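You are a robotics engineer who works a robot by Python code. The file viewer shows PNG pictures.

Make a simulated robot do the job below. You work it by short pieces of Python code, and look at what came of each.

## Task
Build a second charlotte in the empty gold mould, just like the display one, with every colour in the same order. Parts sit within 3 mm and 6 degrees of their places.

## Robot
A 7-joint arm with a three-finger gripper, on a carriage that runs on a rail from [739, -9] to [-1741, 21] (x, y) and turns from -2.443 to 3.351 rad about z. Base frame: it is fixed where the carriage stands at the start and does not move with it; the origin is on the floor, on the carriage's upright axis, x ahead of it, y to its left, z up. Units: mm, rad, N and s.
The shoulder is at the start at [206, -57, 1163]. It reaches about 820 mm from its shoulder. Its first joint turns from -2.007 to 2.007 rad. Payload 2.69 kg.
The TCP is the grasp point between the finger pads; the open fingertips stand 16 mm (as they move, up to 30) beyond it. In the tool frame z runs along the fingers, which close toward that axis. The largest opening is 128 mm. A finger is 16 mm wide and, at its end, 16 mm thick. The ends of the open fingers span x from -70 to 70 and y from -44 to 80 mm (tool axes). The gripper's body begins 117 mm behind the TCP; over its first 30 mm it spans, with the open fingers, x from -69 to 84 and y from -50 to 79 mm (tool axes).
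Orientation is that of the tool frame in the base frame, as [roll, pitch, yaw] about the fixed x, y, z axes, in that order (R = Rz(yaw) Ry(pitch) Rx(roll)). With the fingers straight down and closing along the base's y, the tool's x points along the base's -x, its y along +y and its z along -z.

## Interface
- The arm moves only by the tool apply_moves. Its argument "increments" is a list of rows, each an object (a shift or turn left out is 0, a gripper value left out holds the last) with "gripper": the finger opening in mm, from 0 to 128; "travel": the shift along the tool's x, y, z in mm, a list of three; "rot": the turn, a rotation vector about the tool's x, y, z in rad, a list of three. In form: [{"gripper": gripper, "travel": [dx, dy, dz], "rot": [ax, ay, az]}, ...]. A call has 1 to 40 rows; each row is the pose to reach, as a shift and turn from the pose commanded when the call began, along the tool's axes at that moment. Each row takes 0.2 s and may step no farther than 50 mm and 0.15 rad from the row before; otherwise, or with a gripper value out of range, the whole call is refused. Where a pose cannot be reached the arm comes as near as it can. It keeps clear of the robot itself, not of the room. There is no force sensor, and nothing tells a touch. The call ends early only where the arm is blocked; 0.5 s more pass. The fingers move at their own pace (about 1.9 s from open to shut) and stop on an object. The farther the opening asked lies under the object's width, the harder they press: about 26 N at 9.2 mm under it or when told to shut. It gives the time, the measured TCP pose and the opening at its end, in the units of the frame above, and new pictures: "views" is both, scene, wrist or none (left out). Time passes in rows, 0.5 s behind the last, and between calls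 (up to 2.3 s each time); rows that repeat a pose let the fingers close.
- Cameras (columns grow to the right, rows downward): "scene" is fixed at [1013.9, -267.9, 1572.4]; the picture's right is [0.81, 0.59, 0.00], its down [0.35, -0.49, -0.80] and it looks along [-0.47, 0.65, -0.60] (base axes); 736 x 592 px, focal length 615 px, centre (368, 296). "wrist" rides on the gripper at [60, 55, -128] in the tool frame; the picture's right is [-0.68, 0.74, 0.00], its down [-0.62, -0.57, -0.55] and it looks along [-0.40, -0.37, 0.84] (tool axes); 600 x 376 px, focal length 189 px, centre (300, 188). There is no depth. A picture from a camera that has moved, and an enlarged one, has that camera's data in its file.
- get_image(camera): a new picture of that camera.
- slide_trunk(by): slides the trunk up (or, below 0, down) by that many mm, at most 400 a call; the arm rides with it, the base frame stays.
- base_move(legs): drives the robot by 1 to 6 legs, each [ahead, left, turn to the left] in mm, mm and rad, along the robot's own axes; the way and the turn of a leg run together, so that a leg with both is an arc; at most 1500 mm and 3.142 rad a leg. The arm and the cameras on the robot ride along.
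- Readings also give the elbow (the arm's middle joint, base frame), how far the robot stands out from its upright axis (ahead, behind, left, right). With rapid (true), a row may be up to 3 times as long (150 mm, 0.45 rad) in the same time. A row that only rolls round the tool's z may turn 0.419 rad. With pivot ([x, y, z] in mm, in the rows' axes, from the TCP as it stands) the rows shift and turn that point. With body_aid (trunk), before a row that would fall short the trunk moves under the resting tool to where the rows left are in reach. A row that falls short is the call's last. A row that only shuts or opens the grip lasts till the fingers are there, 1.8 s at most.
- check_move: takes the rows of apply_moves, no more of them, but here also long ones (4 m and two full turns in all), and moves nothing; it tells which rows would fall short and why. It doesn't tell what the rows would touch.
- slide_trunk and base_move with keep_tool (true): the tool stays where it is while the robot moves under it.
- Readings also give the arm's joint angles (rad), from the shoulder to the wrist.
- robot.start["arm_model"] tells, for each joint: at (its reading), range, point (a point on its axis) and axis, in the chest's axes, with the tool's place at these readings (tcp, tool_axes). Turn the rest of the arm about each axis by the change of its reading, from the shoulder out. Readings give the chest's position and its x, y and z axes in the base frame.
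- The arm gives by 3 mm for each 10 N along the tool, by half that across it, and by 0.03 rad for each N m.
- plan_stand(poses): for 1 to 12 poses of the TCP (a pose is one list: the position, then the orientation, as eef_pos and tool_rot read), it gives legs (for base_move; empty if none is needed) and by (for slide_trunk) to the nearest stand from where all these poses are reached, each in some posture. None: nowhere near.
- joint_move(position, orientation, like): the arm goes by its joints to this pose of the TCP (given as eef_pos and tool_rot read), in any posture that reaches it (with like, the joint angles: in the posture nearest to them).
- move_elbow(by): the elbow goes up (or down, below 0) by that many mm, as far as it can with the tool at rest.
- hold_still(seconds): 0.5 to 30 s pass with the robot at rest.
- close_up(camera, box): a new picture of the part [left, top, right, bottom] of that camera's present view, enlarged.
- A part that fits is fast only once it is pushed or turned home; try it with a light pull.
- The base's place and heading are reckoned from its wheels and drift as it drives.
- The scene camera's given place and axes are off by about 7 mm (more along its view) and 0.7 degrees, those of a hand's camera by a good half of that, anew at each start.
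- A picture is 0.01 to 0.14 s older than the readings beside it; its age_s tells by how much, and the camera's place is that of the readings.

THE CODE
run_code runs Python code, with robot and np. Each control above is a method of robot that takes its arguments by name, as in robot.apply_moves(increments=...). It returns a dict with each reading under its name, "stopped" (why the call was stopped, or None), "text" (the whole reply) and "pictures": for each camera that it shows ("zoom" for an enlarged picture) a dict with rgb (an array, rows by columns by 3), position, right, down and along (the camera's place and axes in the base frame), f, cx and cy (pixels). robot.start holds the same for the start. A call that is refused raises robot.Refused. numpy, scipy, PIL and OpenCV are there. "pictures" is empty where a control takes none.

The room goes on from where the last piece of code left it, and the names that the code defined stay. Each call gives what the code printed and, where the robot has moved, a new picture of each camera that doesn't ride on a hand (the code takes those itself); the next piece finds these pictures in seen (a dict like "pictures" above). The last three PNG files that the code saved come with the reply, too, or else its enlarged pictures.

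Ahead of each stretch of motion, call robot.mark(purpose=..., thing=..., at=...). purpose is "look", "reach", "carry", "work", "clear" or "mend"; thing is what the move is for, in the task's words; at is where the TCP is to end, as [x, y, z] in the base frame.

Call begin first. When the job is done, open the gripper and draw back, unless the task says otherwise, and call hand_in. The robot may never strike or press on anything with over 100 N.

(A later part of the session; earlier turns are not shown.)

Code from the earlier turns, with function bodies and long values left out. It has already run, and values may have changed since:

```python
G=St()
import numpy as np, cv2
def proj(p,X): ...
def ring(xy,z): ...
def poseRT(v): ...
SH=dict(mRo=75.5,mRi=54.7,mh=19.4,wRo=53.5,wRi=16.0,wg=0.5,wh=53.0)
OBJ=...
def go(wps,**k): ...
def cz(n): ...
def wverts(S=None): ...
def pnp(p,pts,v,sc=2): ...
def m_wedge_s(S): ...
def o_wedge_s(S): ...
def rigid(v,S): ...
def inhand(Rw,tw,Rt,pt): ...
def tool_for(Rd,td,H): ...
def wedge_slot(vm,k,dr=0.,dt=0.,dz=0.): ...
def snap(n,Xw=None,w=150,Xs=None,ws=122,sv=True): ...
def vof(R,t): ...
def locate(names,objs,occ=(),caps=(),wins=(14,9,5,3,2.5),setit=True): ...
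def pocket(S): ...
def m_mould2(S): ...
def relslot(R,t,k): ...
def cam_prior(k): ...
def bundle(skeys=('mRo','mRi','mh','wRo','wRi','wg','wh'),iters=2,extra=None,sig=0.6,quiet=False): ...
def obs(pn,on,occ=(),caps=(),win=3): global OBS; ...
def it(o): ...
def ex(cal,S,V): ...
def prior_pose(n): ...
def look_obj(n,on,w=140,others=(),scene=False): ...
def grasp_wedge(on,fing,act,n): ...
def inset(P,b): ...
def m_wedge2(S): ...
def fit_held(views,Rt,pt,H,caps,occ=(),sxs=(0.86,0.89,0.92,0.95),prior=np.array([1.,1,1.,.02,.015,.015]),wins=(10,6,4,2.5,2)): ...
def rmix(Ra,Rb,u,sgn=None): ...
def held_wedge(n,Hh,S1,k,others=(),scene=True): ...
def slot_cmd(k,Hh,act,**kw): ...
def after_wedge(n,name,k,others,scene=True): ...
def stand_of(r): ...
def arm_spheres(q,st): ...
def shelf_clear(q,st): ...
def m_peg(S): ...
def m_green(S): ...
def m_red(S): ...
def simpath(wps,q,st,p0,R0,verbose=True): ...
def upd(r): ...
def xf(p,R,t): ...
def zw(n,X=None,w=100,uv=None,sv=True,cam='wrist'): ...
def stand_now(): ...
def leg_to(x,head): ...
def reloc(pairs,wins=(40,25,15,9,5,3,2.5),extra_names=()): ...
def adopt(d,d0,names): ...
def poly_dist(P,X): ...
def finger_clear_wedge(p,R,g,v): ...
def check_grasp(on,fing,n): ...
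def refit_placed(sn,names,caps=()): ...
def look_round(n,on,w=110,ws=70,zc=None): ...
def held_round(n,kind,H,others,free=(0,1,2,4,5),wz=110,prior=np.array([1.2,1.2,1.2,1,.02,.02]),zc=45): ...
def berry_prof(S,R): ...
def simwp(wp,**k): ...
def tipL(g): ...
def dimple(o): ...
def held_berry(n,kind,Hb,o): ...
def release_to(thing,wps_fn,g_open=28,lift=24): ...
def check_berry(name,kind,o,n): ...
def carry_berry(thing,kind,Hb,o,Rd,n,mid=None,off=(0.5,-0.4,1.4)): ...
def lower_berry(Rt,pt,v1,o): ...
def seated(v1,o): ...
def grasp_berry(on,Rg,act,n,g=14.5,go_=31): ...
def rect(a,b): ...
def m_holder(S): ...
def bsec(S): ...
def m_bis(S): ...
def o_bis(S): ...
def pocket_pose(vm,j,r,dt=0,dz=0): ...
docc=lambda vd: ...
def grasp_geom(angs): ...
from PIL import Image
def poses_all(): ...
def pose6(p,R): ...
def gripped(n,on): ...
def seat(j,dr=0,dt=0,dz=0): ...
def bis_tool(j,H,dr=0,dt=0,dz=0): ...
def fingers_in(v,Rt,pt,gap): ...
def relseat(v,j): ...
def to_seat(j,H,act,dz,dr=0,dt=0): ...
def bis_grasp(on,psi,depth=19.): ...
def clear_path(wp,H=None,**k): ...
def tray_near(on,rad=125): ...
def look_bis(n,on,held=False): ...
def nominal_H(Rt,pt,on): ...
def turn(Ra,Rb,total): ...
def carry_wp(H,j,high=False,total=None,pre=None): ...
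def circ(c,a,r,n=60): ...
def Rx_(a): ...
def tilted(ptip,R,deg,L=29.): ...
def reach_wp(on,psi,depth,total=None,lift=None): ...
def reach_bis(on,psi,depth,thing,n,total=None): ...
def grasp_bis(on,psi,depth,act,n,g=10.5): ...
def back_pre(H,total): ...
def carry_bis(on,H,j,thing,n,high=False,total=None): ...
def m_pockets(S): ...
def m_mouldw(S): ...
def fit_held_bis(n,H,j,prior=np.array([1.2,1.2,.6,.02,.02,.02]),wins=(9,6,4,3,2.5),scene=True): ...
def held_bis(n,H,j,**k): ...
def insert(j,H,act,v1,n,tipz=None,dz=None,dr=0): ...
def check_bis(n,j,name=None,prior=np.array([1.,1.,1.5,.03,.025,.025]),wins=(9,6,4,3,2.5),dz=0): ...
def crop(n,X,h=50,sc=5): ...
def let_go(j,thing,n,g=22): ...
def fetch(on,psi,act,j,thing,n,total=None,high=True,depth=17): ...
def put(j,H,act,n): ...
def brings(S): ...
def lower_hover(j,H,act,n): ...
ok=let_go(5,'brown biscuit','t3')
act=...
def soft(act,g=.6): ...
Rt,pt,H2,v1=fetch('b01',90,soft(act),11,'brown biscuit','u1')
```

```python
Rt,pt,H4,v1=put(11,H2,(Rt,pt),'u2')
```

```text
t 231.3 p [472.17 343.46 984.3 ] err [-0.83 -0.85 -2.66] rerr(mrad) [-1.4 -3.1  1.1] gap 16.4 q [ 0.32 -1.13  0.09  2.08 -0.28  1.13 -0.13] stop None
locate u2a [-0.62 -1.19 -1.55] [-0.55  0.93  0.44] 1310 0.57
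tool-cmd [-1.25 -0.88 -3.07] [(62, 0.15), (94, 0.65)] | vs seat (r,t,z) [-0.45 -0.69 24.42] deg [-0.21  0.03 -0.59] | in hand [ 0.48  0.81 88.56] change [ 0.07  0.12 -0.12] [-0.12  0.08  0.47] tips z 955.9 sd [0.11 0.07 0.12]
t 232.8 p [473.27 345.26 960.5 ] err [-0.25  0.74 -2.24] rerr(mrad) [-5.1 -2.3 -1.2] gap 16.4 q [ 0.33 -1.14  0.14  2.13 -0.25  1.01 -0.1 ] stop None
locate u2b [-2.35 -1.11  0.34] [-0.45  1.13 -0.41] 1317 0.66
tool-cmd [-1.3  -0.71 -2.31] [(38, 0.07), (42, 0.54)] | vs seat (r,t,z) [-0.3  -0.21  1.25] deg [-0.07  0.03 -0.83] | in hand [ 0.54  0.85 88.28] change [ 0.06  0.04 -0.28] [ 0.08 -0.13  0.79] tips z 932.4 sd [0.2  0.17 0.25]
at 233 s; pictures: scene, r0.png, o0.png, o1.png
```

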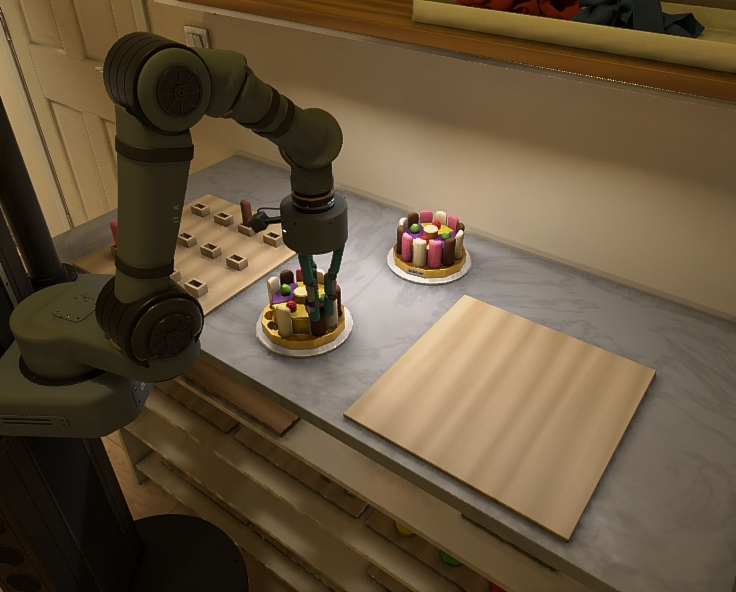

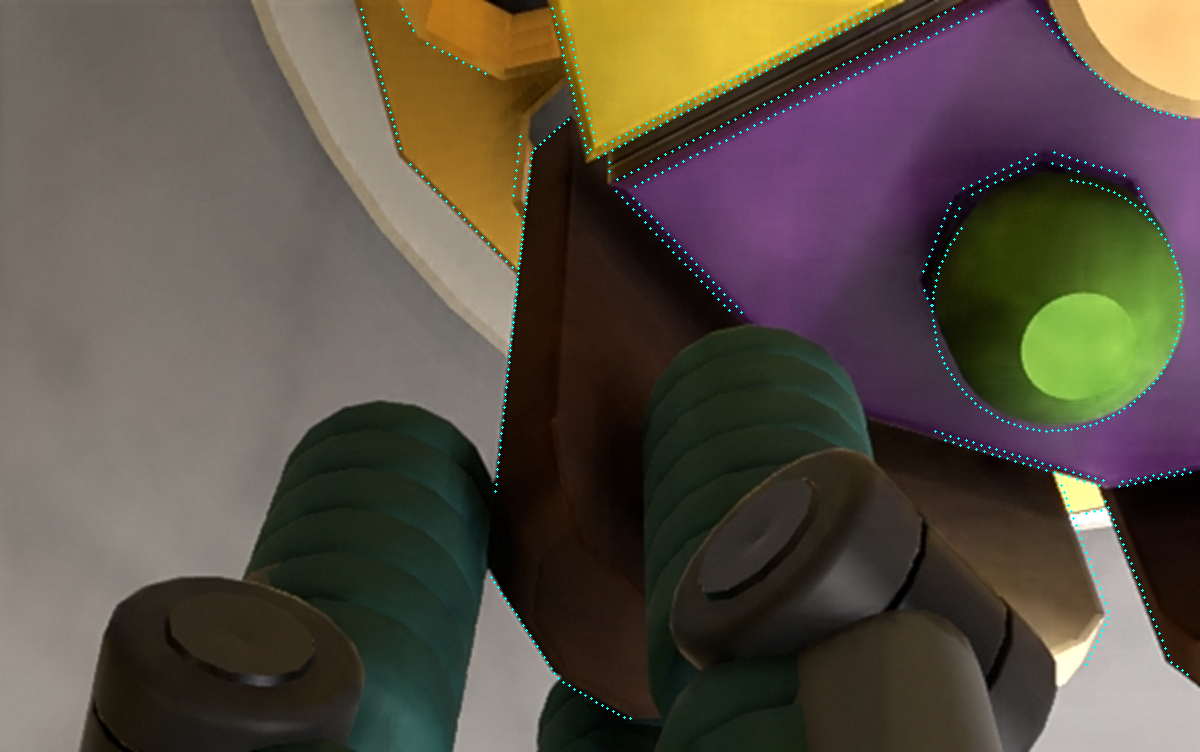

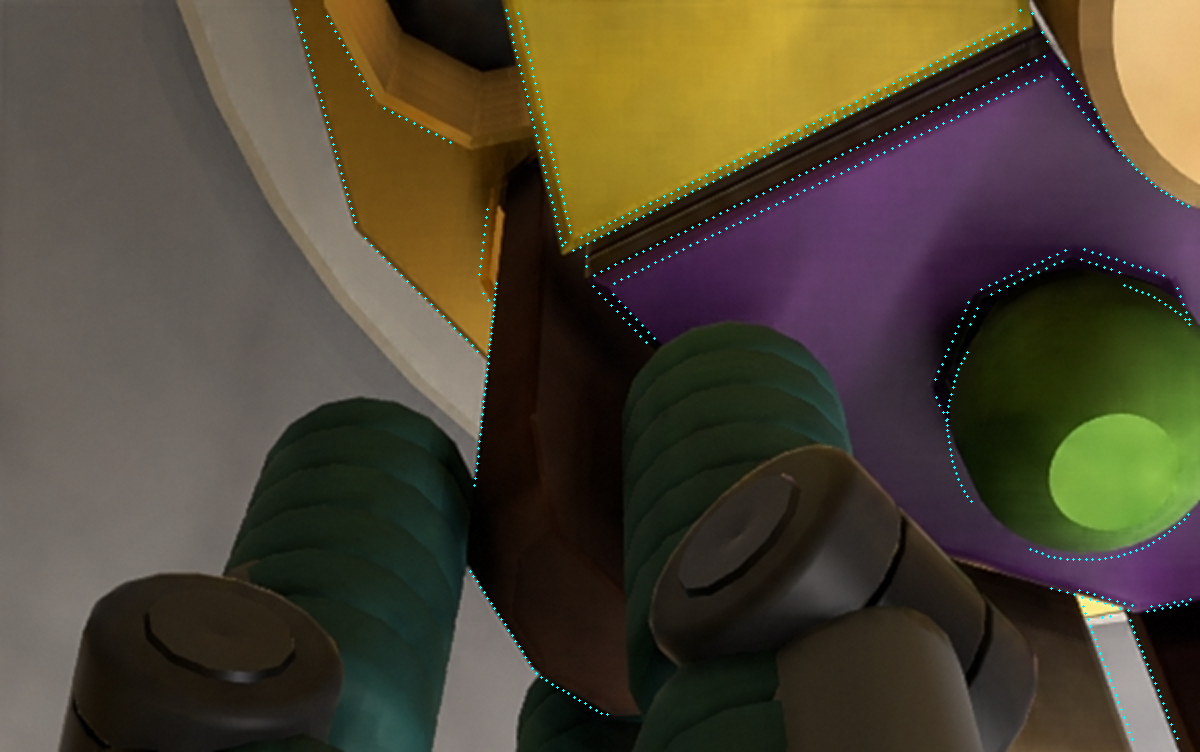

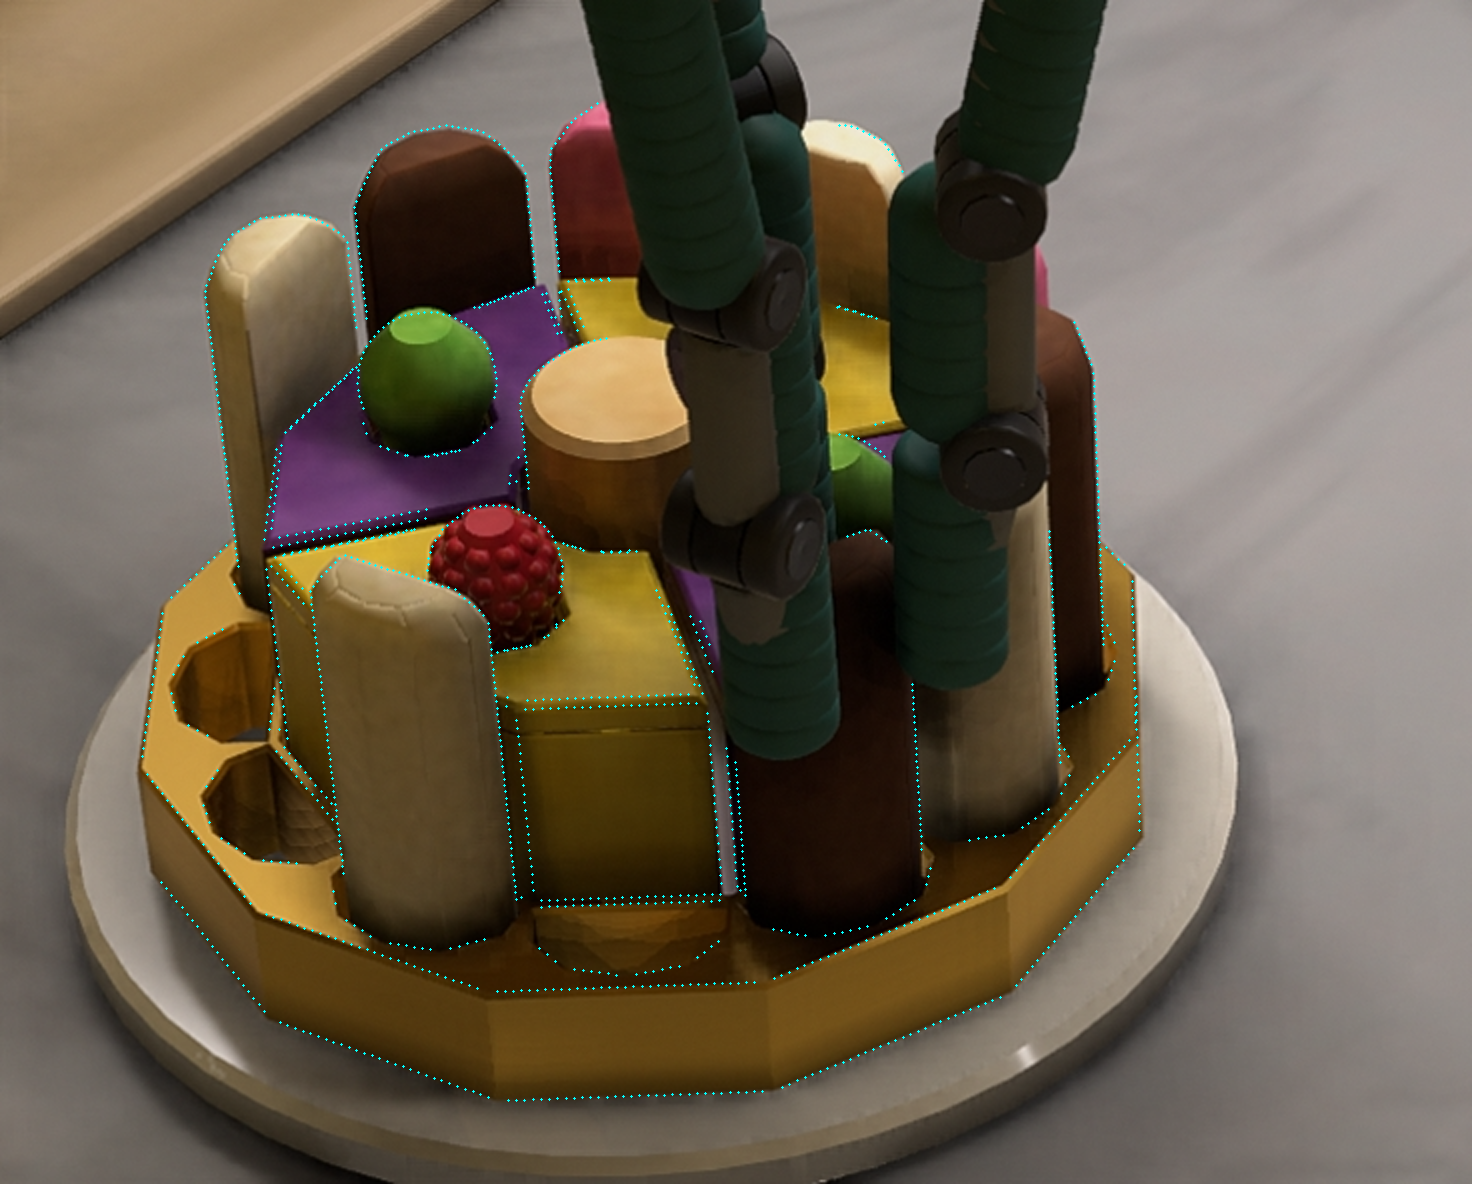

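```python
ok=let_go(11,'brown biscuit','u3')
if ok: act=reach_bis('b22',210,17,'brown biscuit','v0')
```

```text
t 233.3 p [473.37 344.86 960.4 ] err [-0.15  0.34 -2.34] rerr(mrad) [-1.8  0.8 -1.2] gap 22.2 q [ 0.33 -1.14  0.14  2.13 -0.25  1.01 -0.11] stop None
locate u3 [-2.29 -1.08  0.36] [-0.41  1.11 -0.67] 1245 0.64
[(54, 0.23), (56, 0.69)] | vs seat (r,t,z) [ 0.31 -0.54 -0.44] deg [ 0.16 -0.29 -3.12] tips z 931.8 sd [0.23 0.15 0.25]
at 233 s; pictures: scene, o0.png, o1.png, r0.png
```

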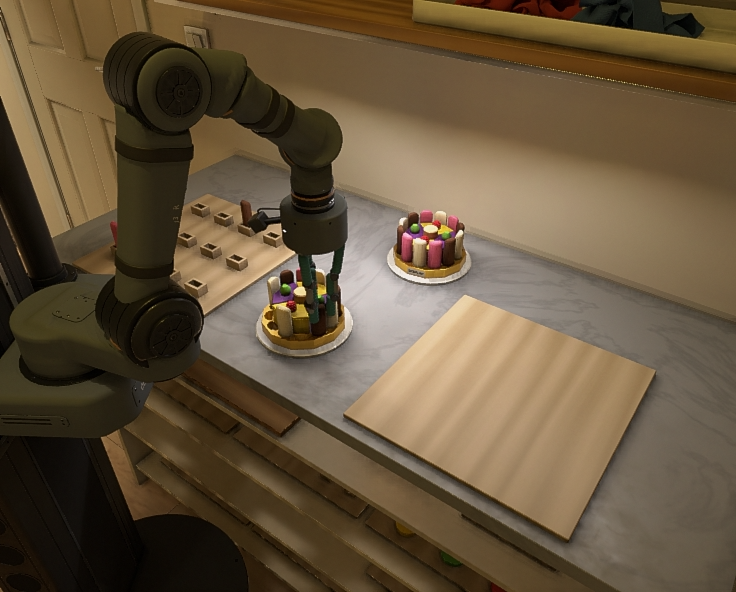

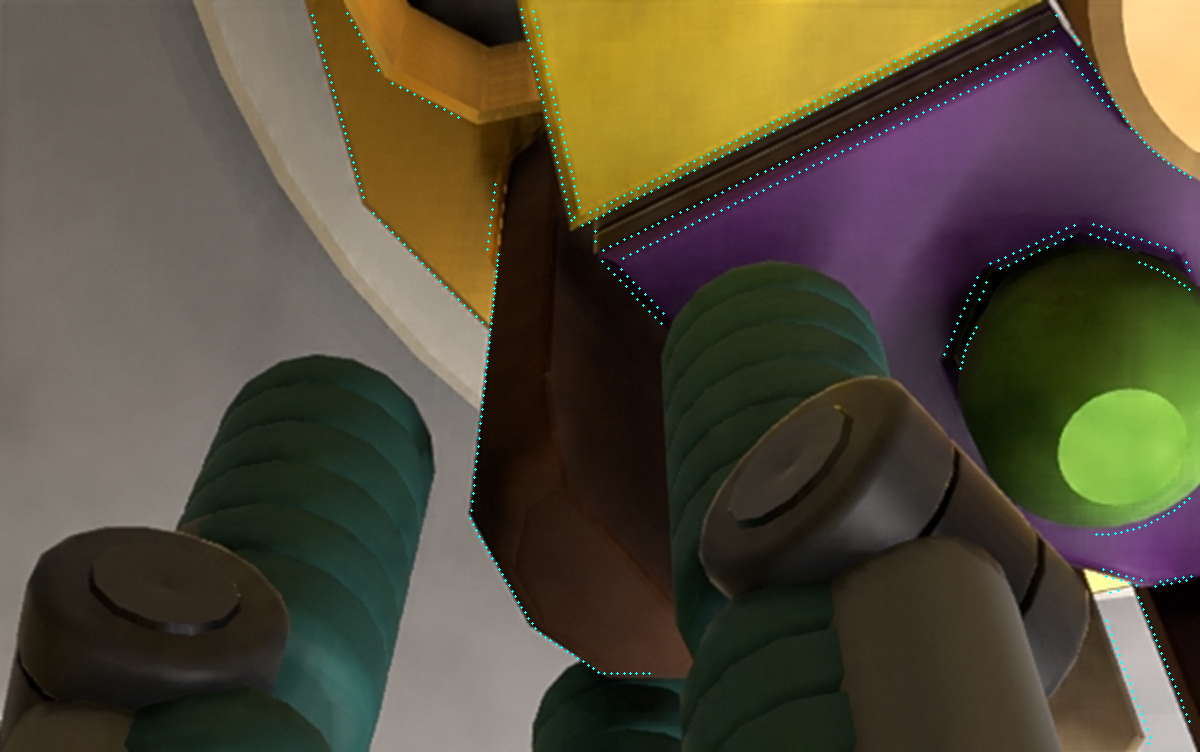

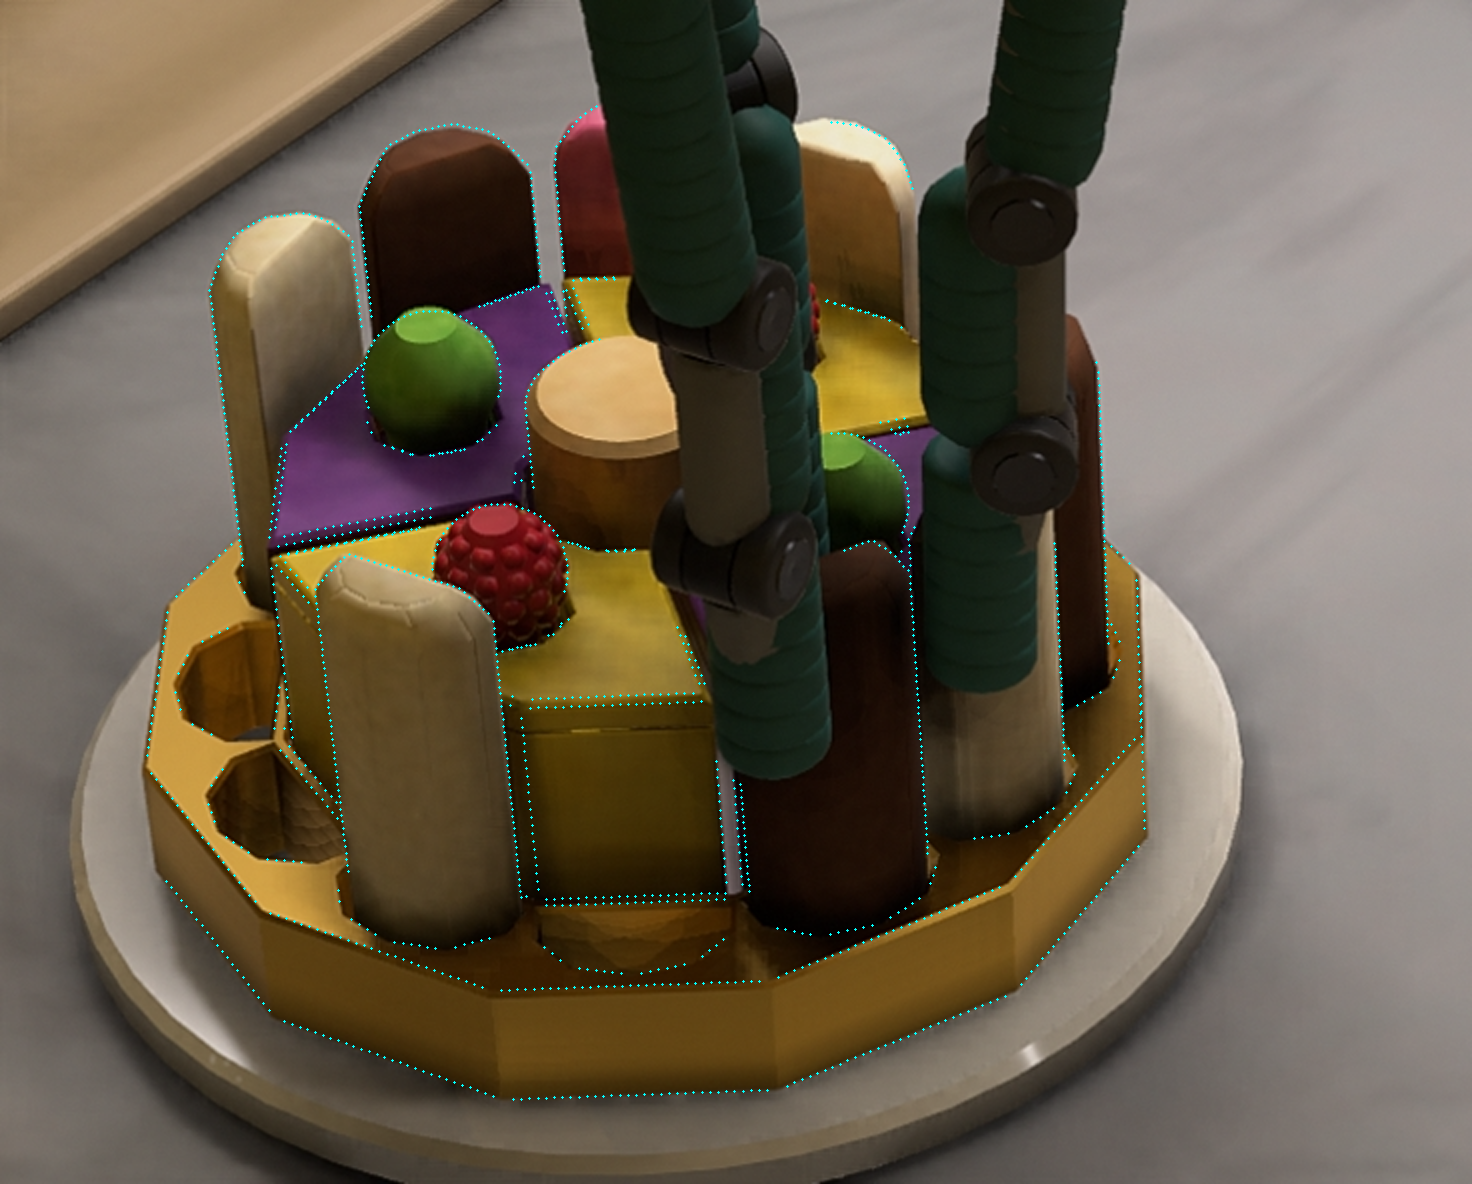

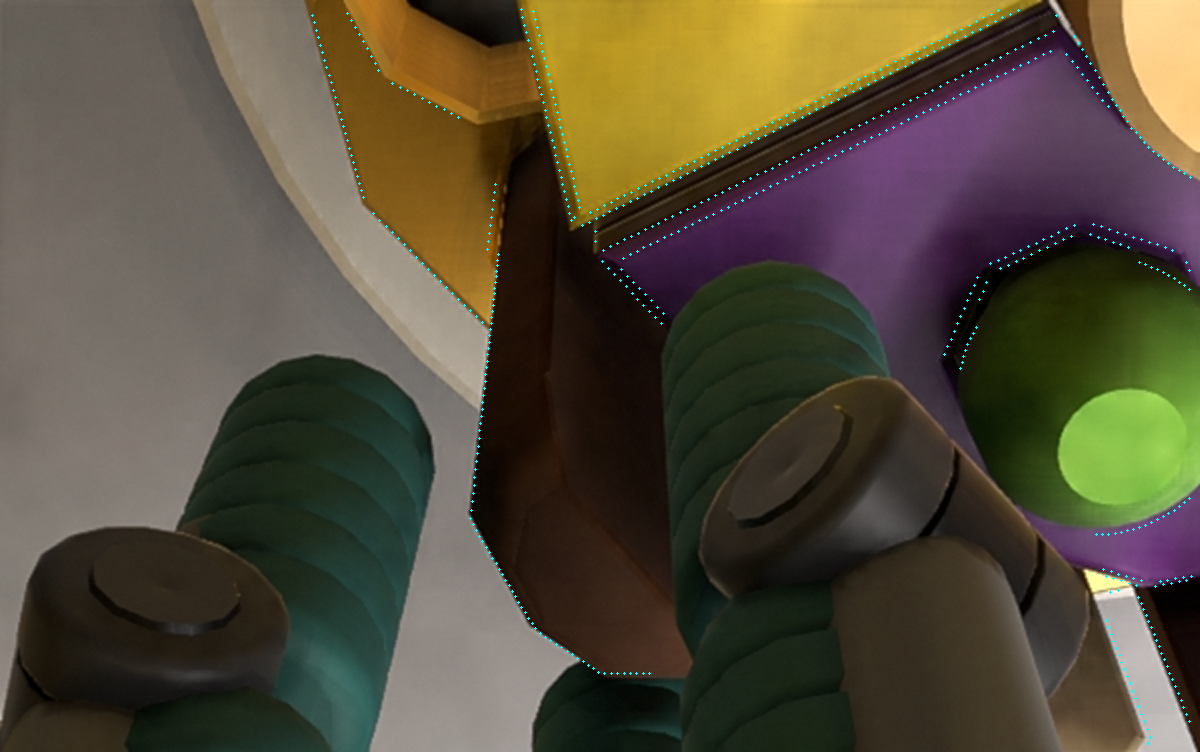

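```python
def backproj(p,uv,z):
    d=np.array(p['along'])+np.array(p['right'])*(uv[0]-p['cx'])/p['f']+np.array(p['down'])*(uv[1]-p['cy'])/p['f'];C=np.array(p['position'])
    return C+d*(z-C[2])/d[2]
p=cz('u3z');im=np.asarray(p['rgb']).astype(float);im=np.clip((im/255)**0.5*255*1.5-40,0,255).astype(np.uint8)
big=cv2.resize(im[170:360,220:380],None,fx=6,fy=6,interpolation=cv2.INTER_CUBIC)
R,t=poseRT(OBJ['B11'][1])
for rg in brings(SH)[2:]:
    U=proj(p,(rg-[6.5,0,0])@R.T+t)
    for u in U: cv2.circle(big,(int((u[0]-220)*6),int((u[1]-170)*6)),3,(0,255,255),-1)
Image.fromarray(big).save('top.png');print(p.keys())
```

```text
dict_keys(['position', 'right', 'down', 'along', 'f', 'cx', 'cy', 'age_s', 'rgb', 'tcp', 'Rt', 'cam', 'gap', 'q', 'epoch', '_g', '_m'])
at 233 s; pictures: top.png
```

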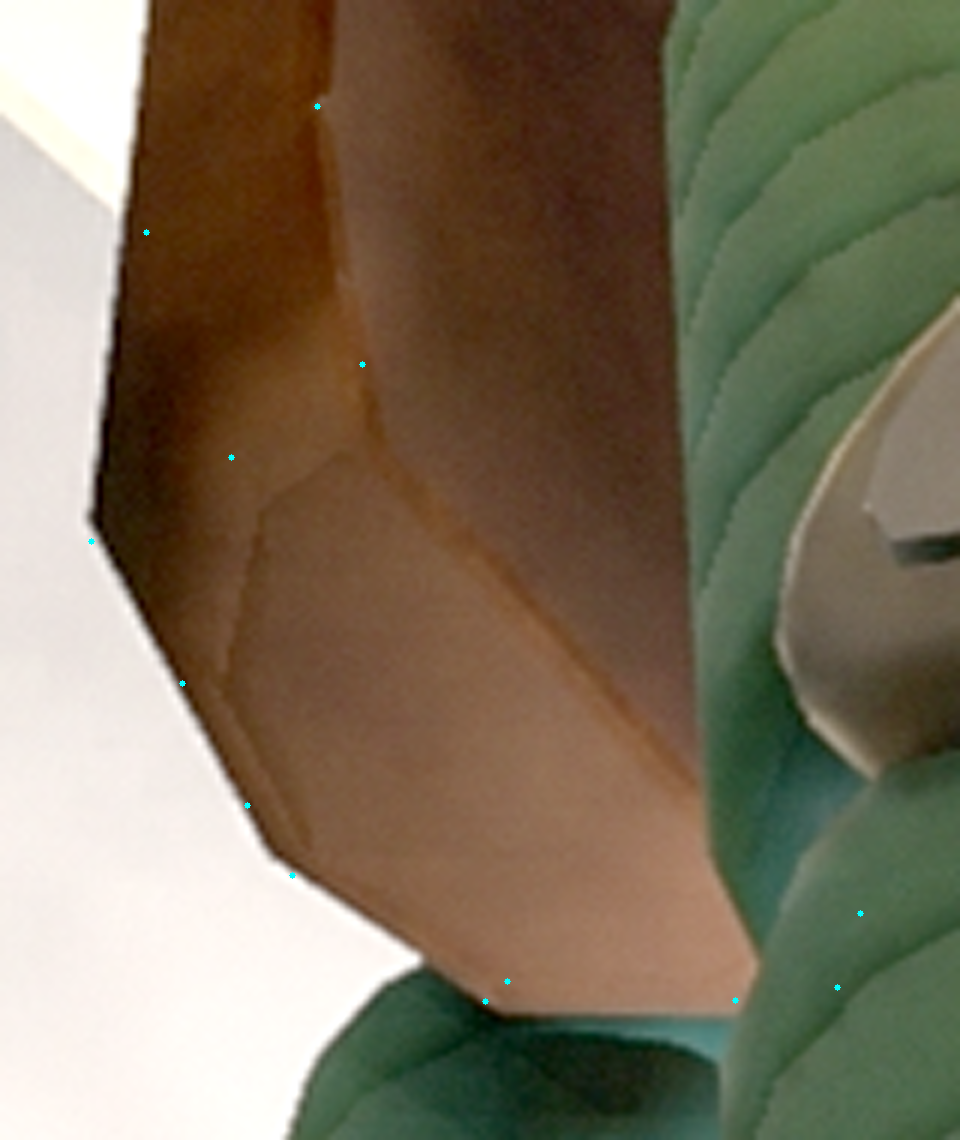

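```python
A=backproj(p,(220+410/6,170+482/6),947.3);B=backproj(p,(220+697/6,170+782/6),947.3)
print(np.degrees(np.arctan2(*(B-A)[[1,0]]))-90-(8.44+330-360))
A=backproj(p,(220+362/6,170+364/6),947.3);B=backproj(p,(220+860/6,170+913/6),947.3)
print(np.degrees(np.arctan2(*(B-A)[[1,0]]))-90-(8.44+330-360))
```

```text
-1.8404826100289284
-3.18441731840079
at 233 s; pictures: none, as the robot has not moved
```

```python
act=reach_bis('b22',210,17,'brown biscuit','v0')
```

```text
sim: shelf 32 err 0.0 q [-0.51 -1.14  0.53  1.42 -0.46  1.26 -0.17]
t 236.5 p [ 98.7  532.62 982.6 ] err [-2.02 -1.73 -3.04] rerr(mrad) [ 3.7 -4.2  4.4] gap 28.4 q [-0.47 -1.19  0.55  1.4  -0.47  1.26 -0.16] stop None
shelf now 36
locate v0 [-1.1  -0.59  1.19] [-0.37  0.44  0.33] 347 0.26
tool-cmd [-1.7  -1.78 -2.31] [ 1.67 -1.99  3.85] | biscuit shift [ 0.   -0.04  0.  ] [-89.8   0.    0. ] [(81, 0.12)]
at 237 s; pictures: scene, o0.png
```

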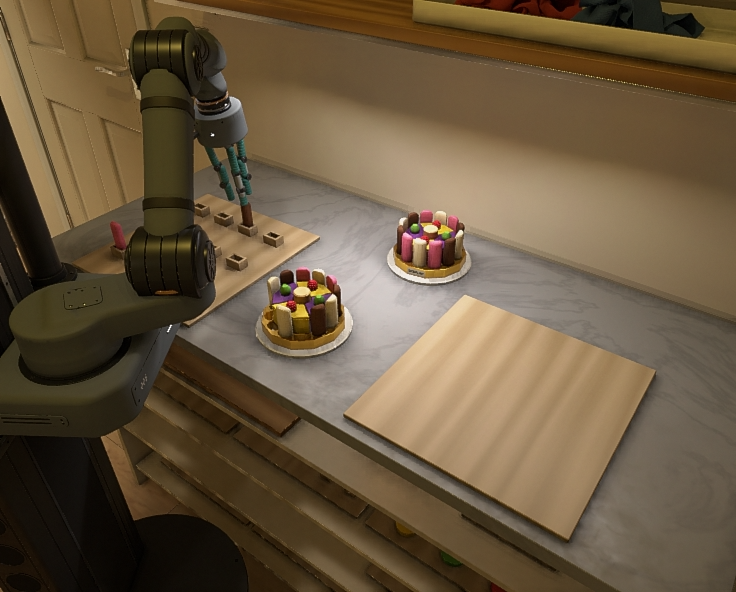

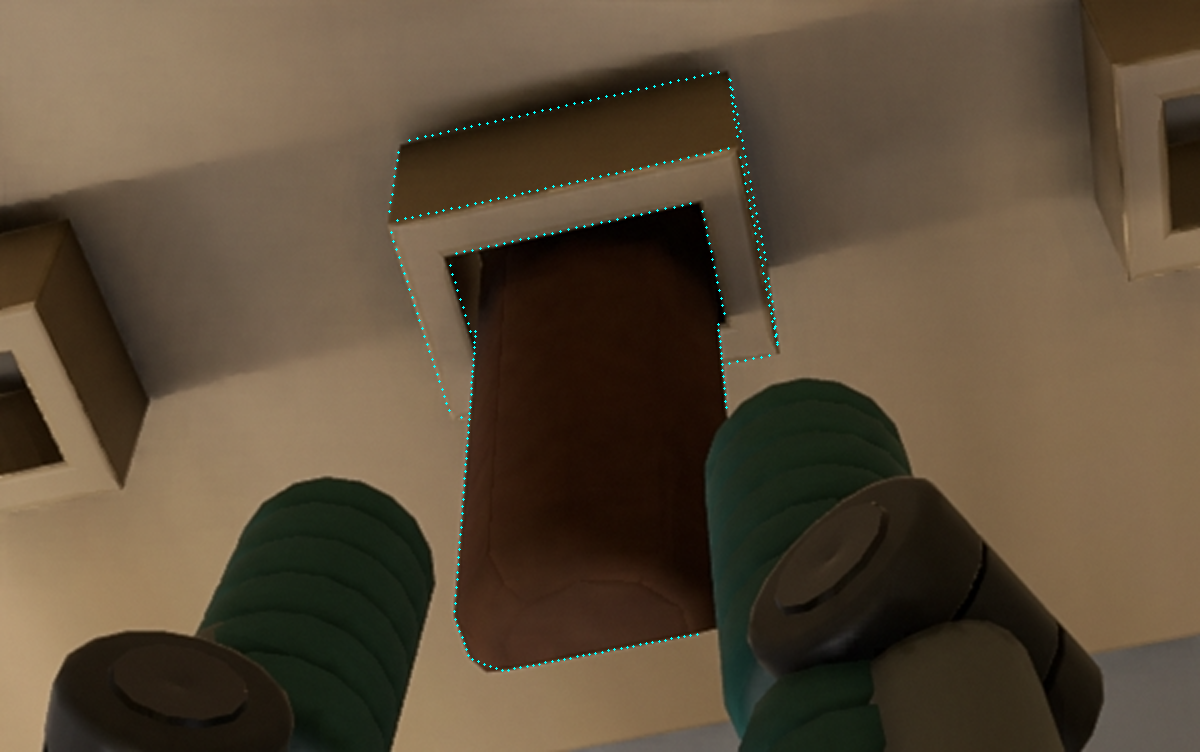

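```python
Rt,pt,H2,v1=fetch('b22',210,soft(act,.7),7,'brown biscuit','v1')
```

```text
sim: shelf 18 err 0.0 q [-0.56 -1.    0.67  1.26 -0.41  1.44 -0.36]
t 238.6 p [101.1  540.62 958.7 ] err [-0.82  0.53 -1.69] rerr(mrad) [-2.   2.5  5.4] gap 15.9 q [-0.56 -1.    0.67  1.26 -0.41  1.43 -0.36] stop None
locate v1g [-0.77 -1.37  0.78] [-0.38  0.28 -0.25] 235 0.28
tool-cmd [-0.21 -0.01 -2.3 ] [-2.07  0.44  4.9 ] | biscuit shift [0.22 0.26 0.02] [-89.6  -0.5   0.3] [(12, 0.13)]
[[15.8, -13.4, 60.1], [15.8, 14.3, 60.2], [-8.1, 0.5, 60.3]] gap 15.9
nominal [-1.42 -0.82 88.19] measured [-1.15  0.08 88.17] [-0.33  0.22 -0.07]
sim: shelf 17 err 0.0 q [ 0.1  -1.33 -0.12  2.06 -0.41  1.43  0.21]
13 rows: [102, 541, 875] [102, 542, 883] [102, 541, 893] [104, 530, 916] [116, 510, 943] [145, 484, 961] [182, 458, 962] [219, 431, 962] [256, 405, 962] [289, 381, 960] [321, 357, 959] [351, 336, 957] [362, 328, 957]
t 241.7 p [ 359.68  325.32 1042.7 ] err [-1.35 -1.33 -2.41] rerr(mrad) [ 1.  -3.3 -1.8] gap 15.9 q [ 0.07 -1.3  -0.14  2.09 -0.41  1.42  0.21] stop None
locate v1h [-1.28  0.17 -0.4 ] [ 0.11  0.33 -0.22] 685 0.69
tool-cmd [-1.01 -0.97 -2.11] [(79, 0.27), (96, 0.41)] | vs seat (r,t,z) [ 3.01 -0.5  83.57] deg [-0.5  -0.42 -0.65] | in hand [-1.26  0.35 88.5 ] change [0.03 0.72 0.32] [-0.71  0.26  0.56] tips z 1015.0 sd [0.09 0.07 0.14]
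at 242 s; pictures: scene, r0.png, o0.png, o1.png
```

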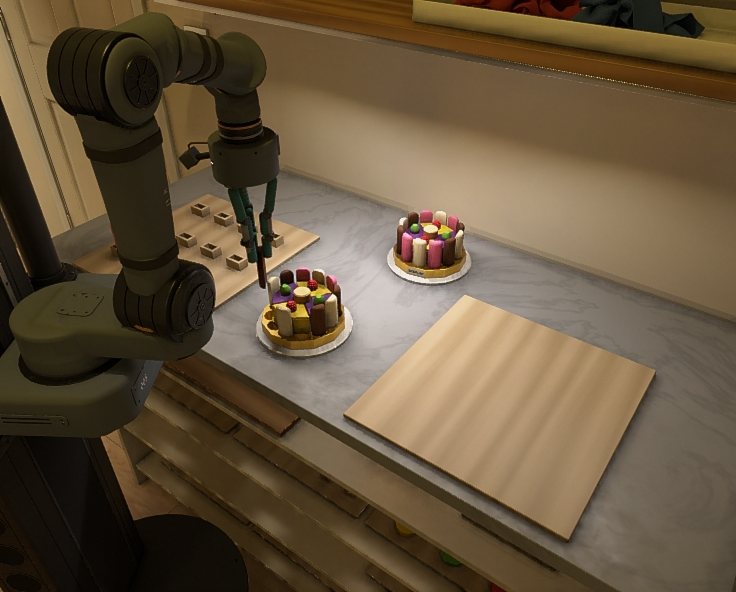

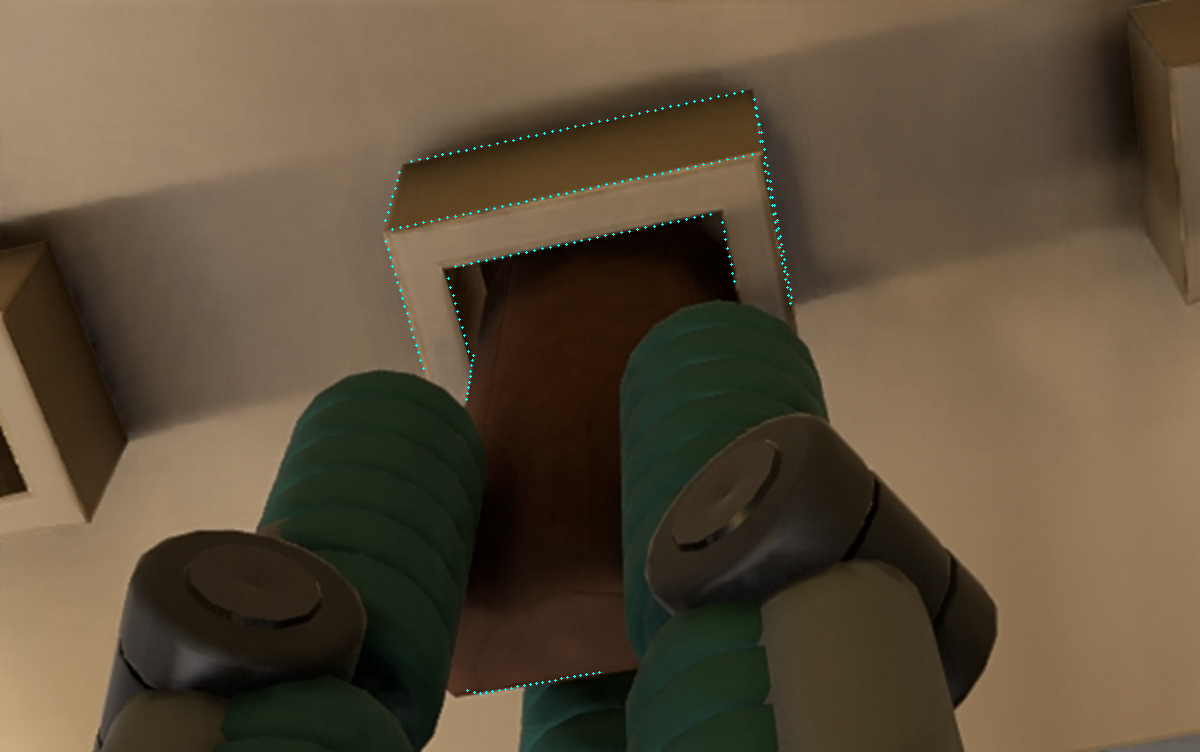

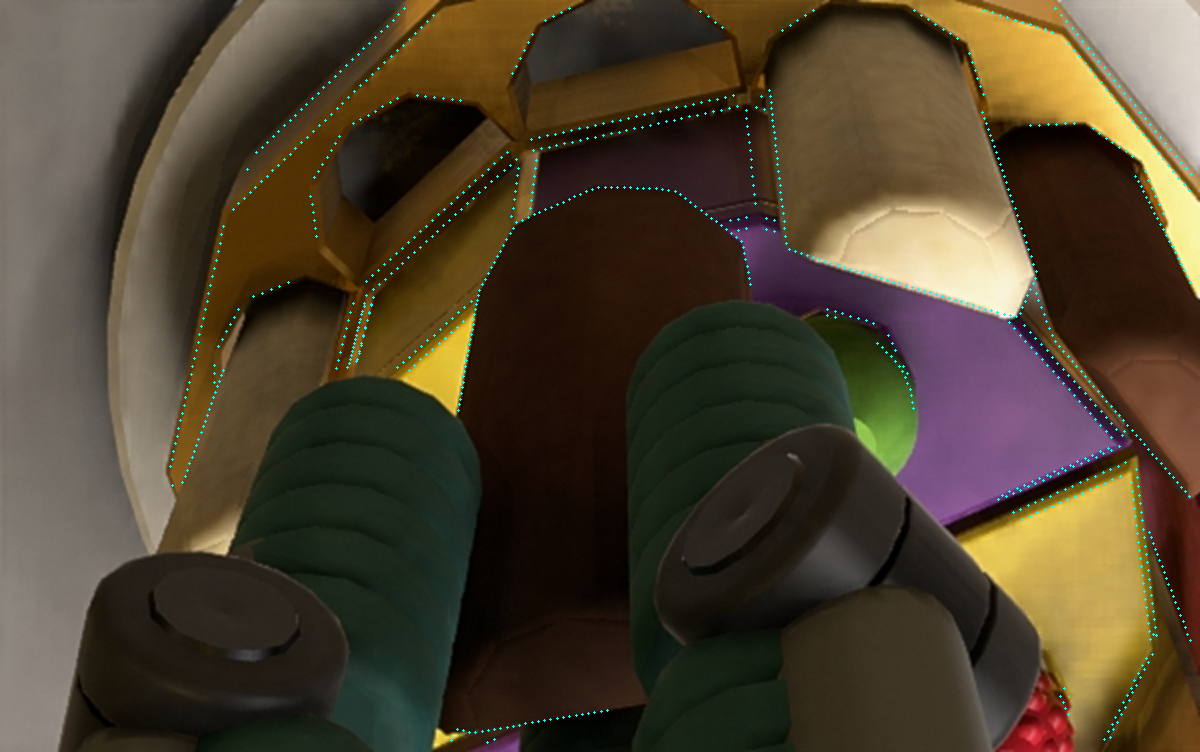

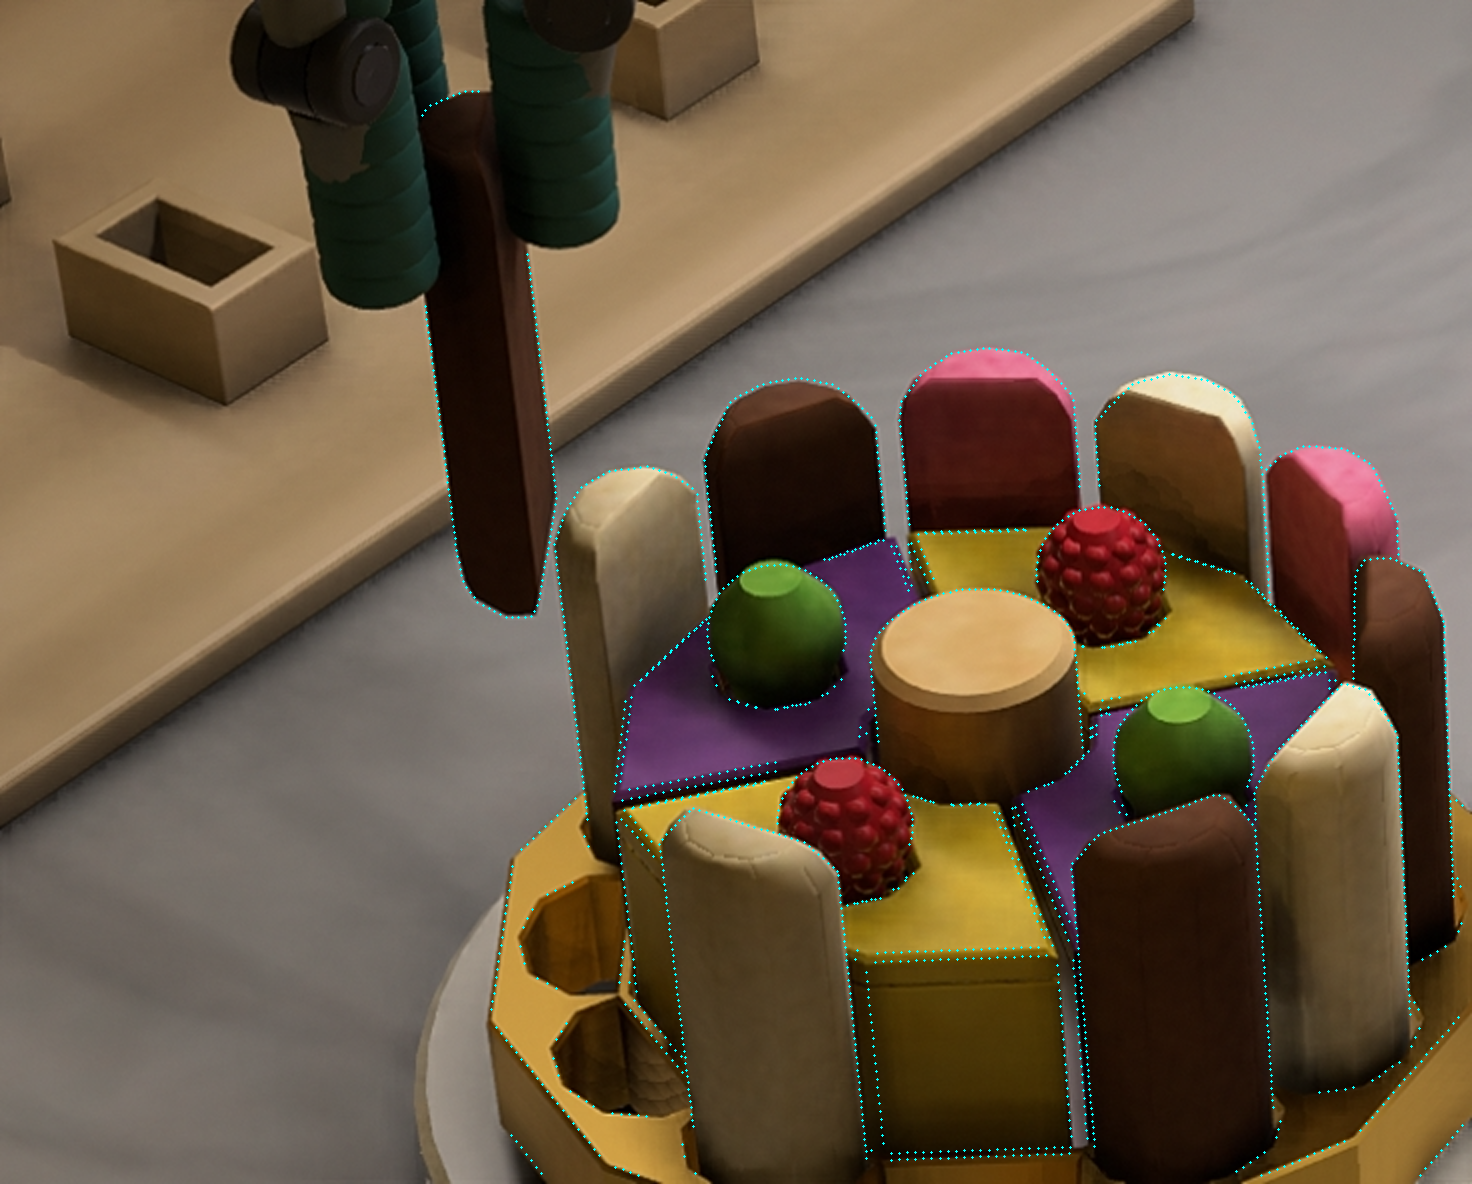

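```python
Rt,pt,H4,v1=put(7,H2,(Rt,pt),'v2')
```

```text
t 243.1 p [363.98 329.02 985.6 ] err [ 2.06  1.42 -2.42] rerr(mrad) [ 0.9 -0.2 -0.4] gap 15.9 q [ 0.07 -1.31 -0.05  2.26 -0.32  1.1   0.32] stop None
locate v2a [-0.45 -0.65 -0.81] [-0.35 -0.34 -0.67] 483 0.77
tool-cmd [ 0.61  2.12 -4.18] [(81, 0.54), (71, 0.42)] | vs seat (r,t,z) [-1.86 -1.48 25.04] deg [-0.21  0.29  0.6 ] | in hand [-0.96  0.55 87.88] change [ 0.3   0.2  -0.61] [-0.02 -0.26 -0.63] tips z 955.9 sd [0.09 0.07 0.13]
t 244.5 p [362.08 326.92 960.3 ] err [ 0.56  1.09 -2.89] rerr(mrad) [ 1.2 -2.9 -0.9] gap 15.9 q [ 0.07 -1.31 -0.01  2.32 -0.28  0.98  0.38] stop None
locate v2b [-0.36  0.08 -0.99] [-0.23 -0.89 -0.6 ] 407 0.61
tool-cmd [-0.32  1.08 -1.95] [(22, 0.41), (39, 0.27)] | vs seat (r,t,z) [ 0.6  -0.37  2.02] deg [-0.36  0.48 -0.05] | in hand [-2.    0.93 88.29] change [-1.04  0.38  0.4 ] [-0.23 -0.64  0.18] tips z 933.3 sd [0.32 0.21 0.23]
at 244 s; pictures: scene, r0.png, o0.png, o1.png
```

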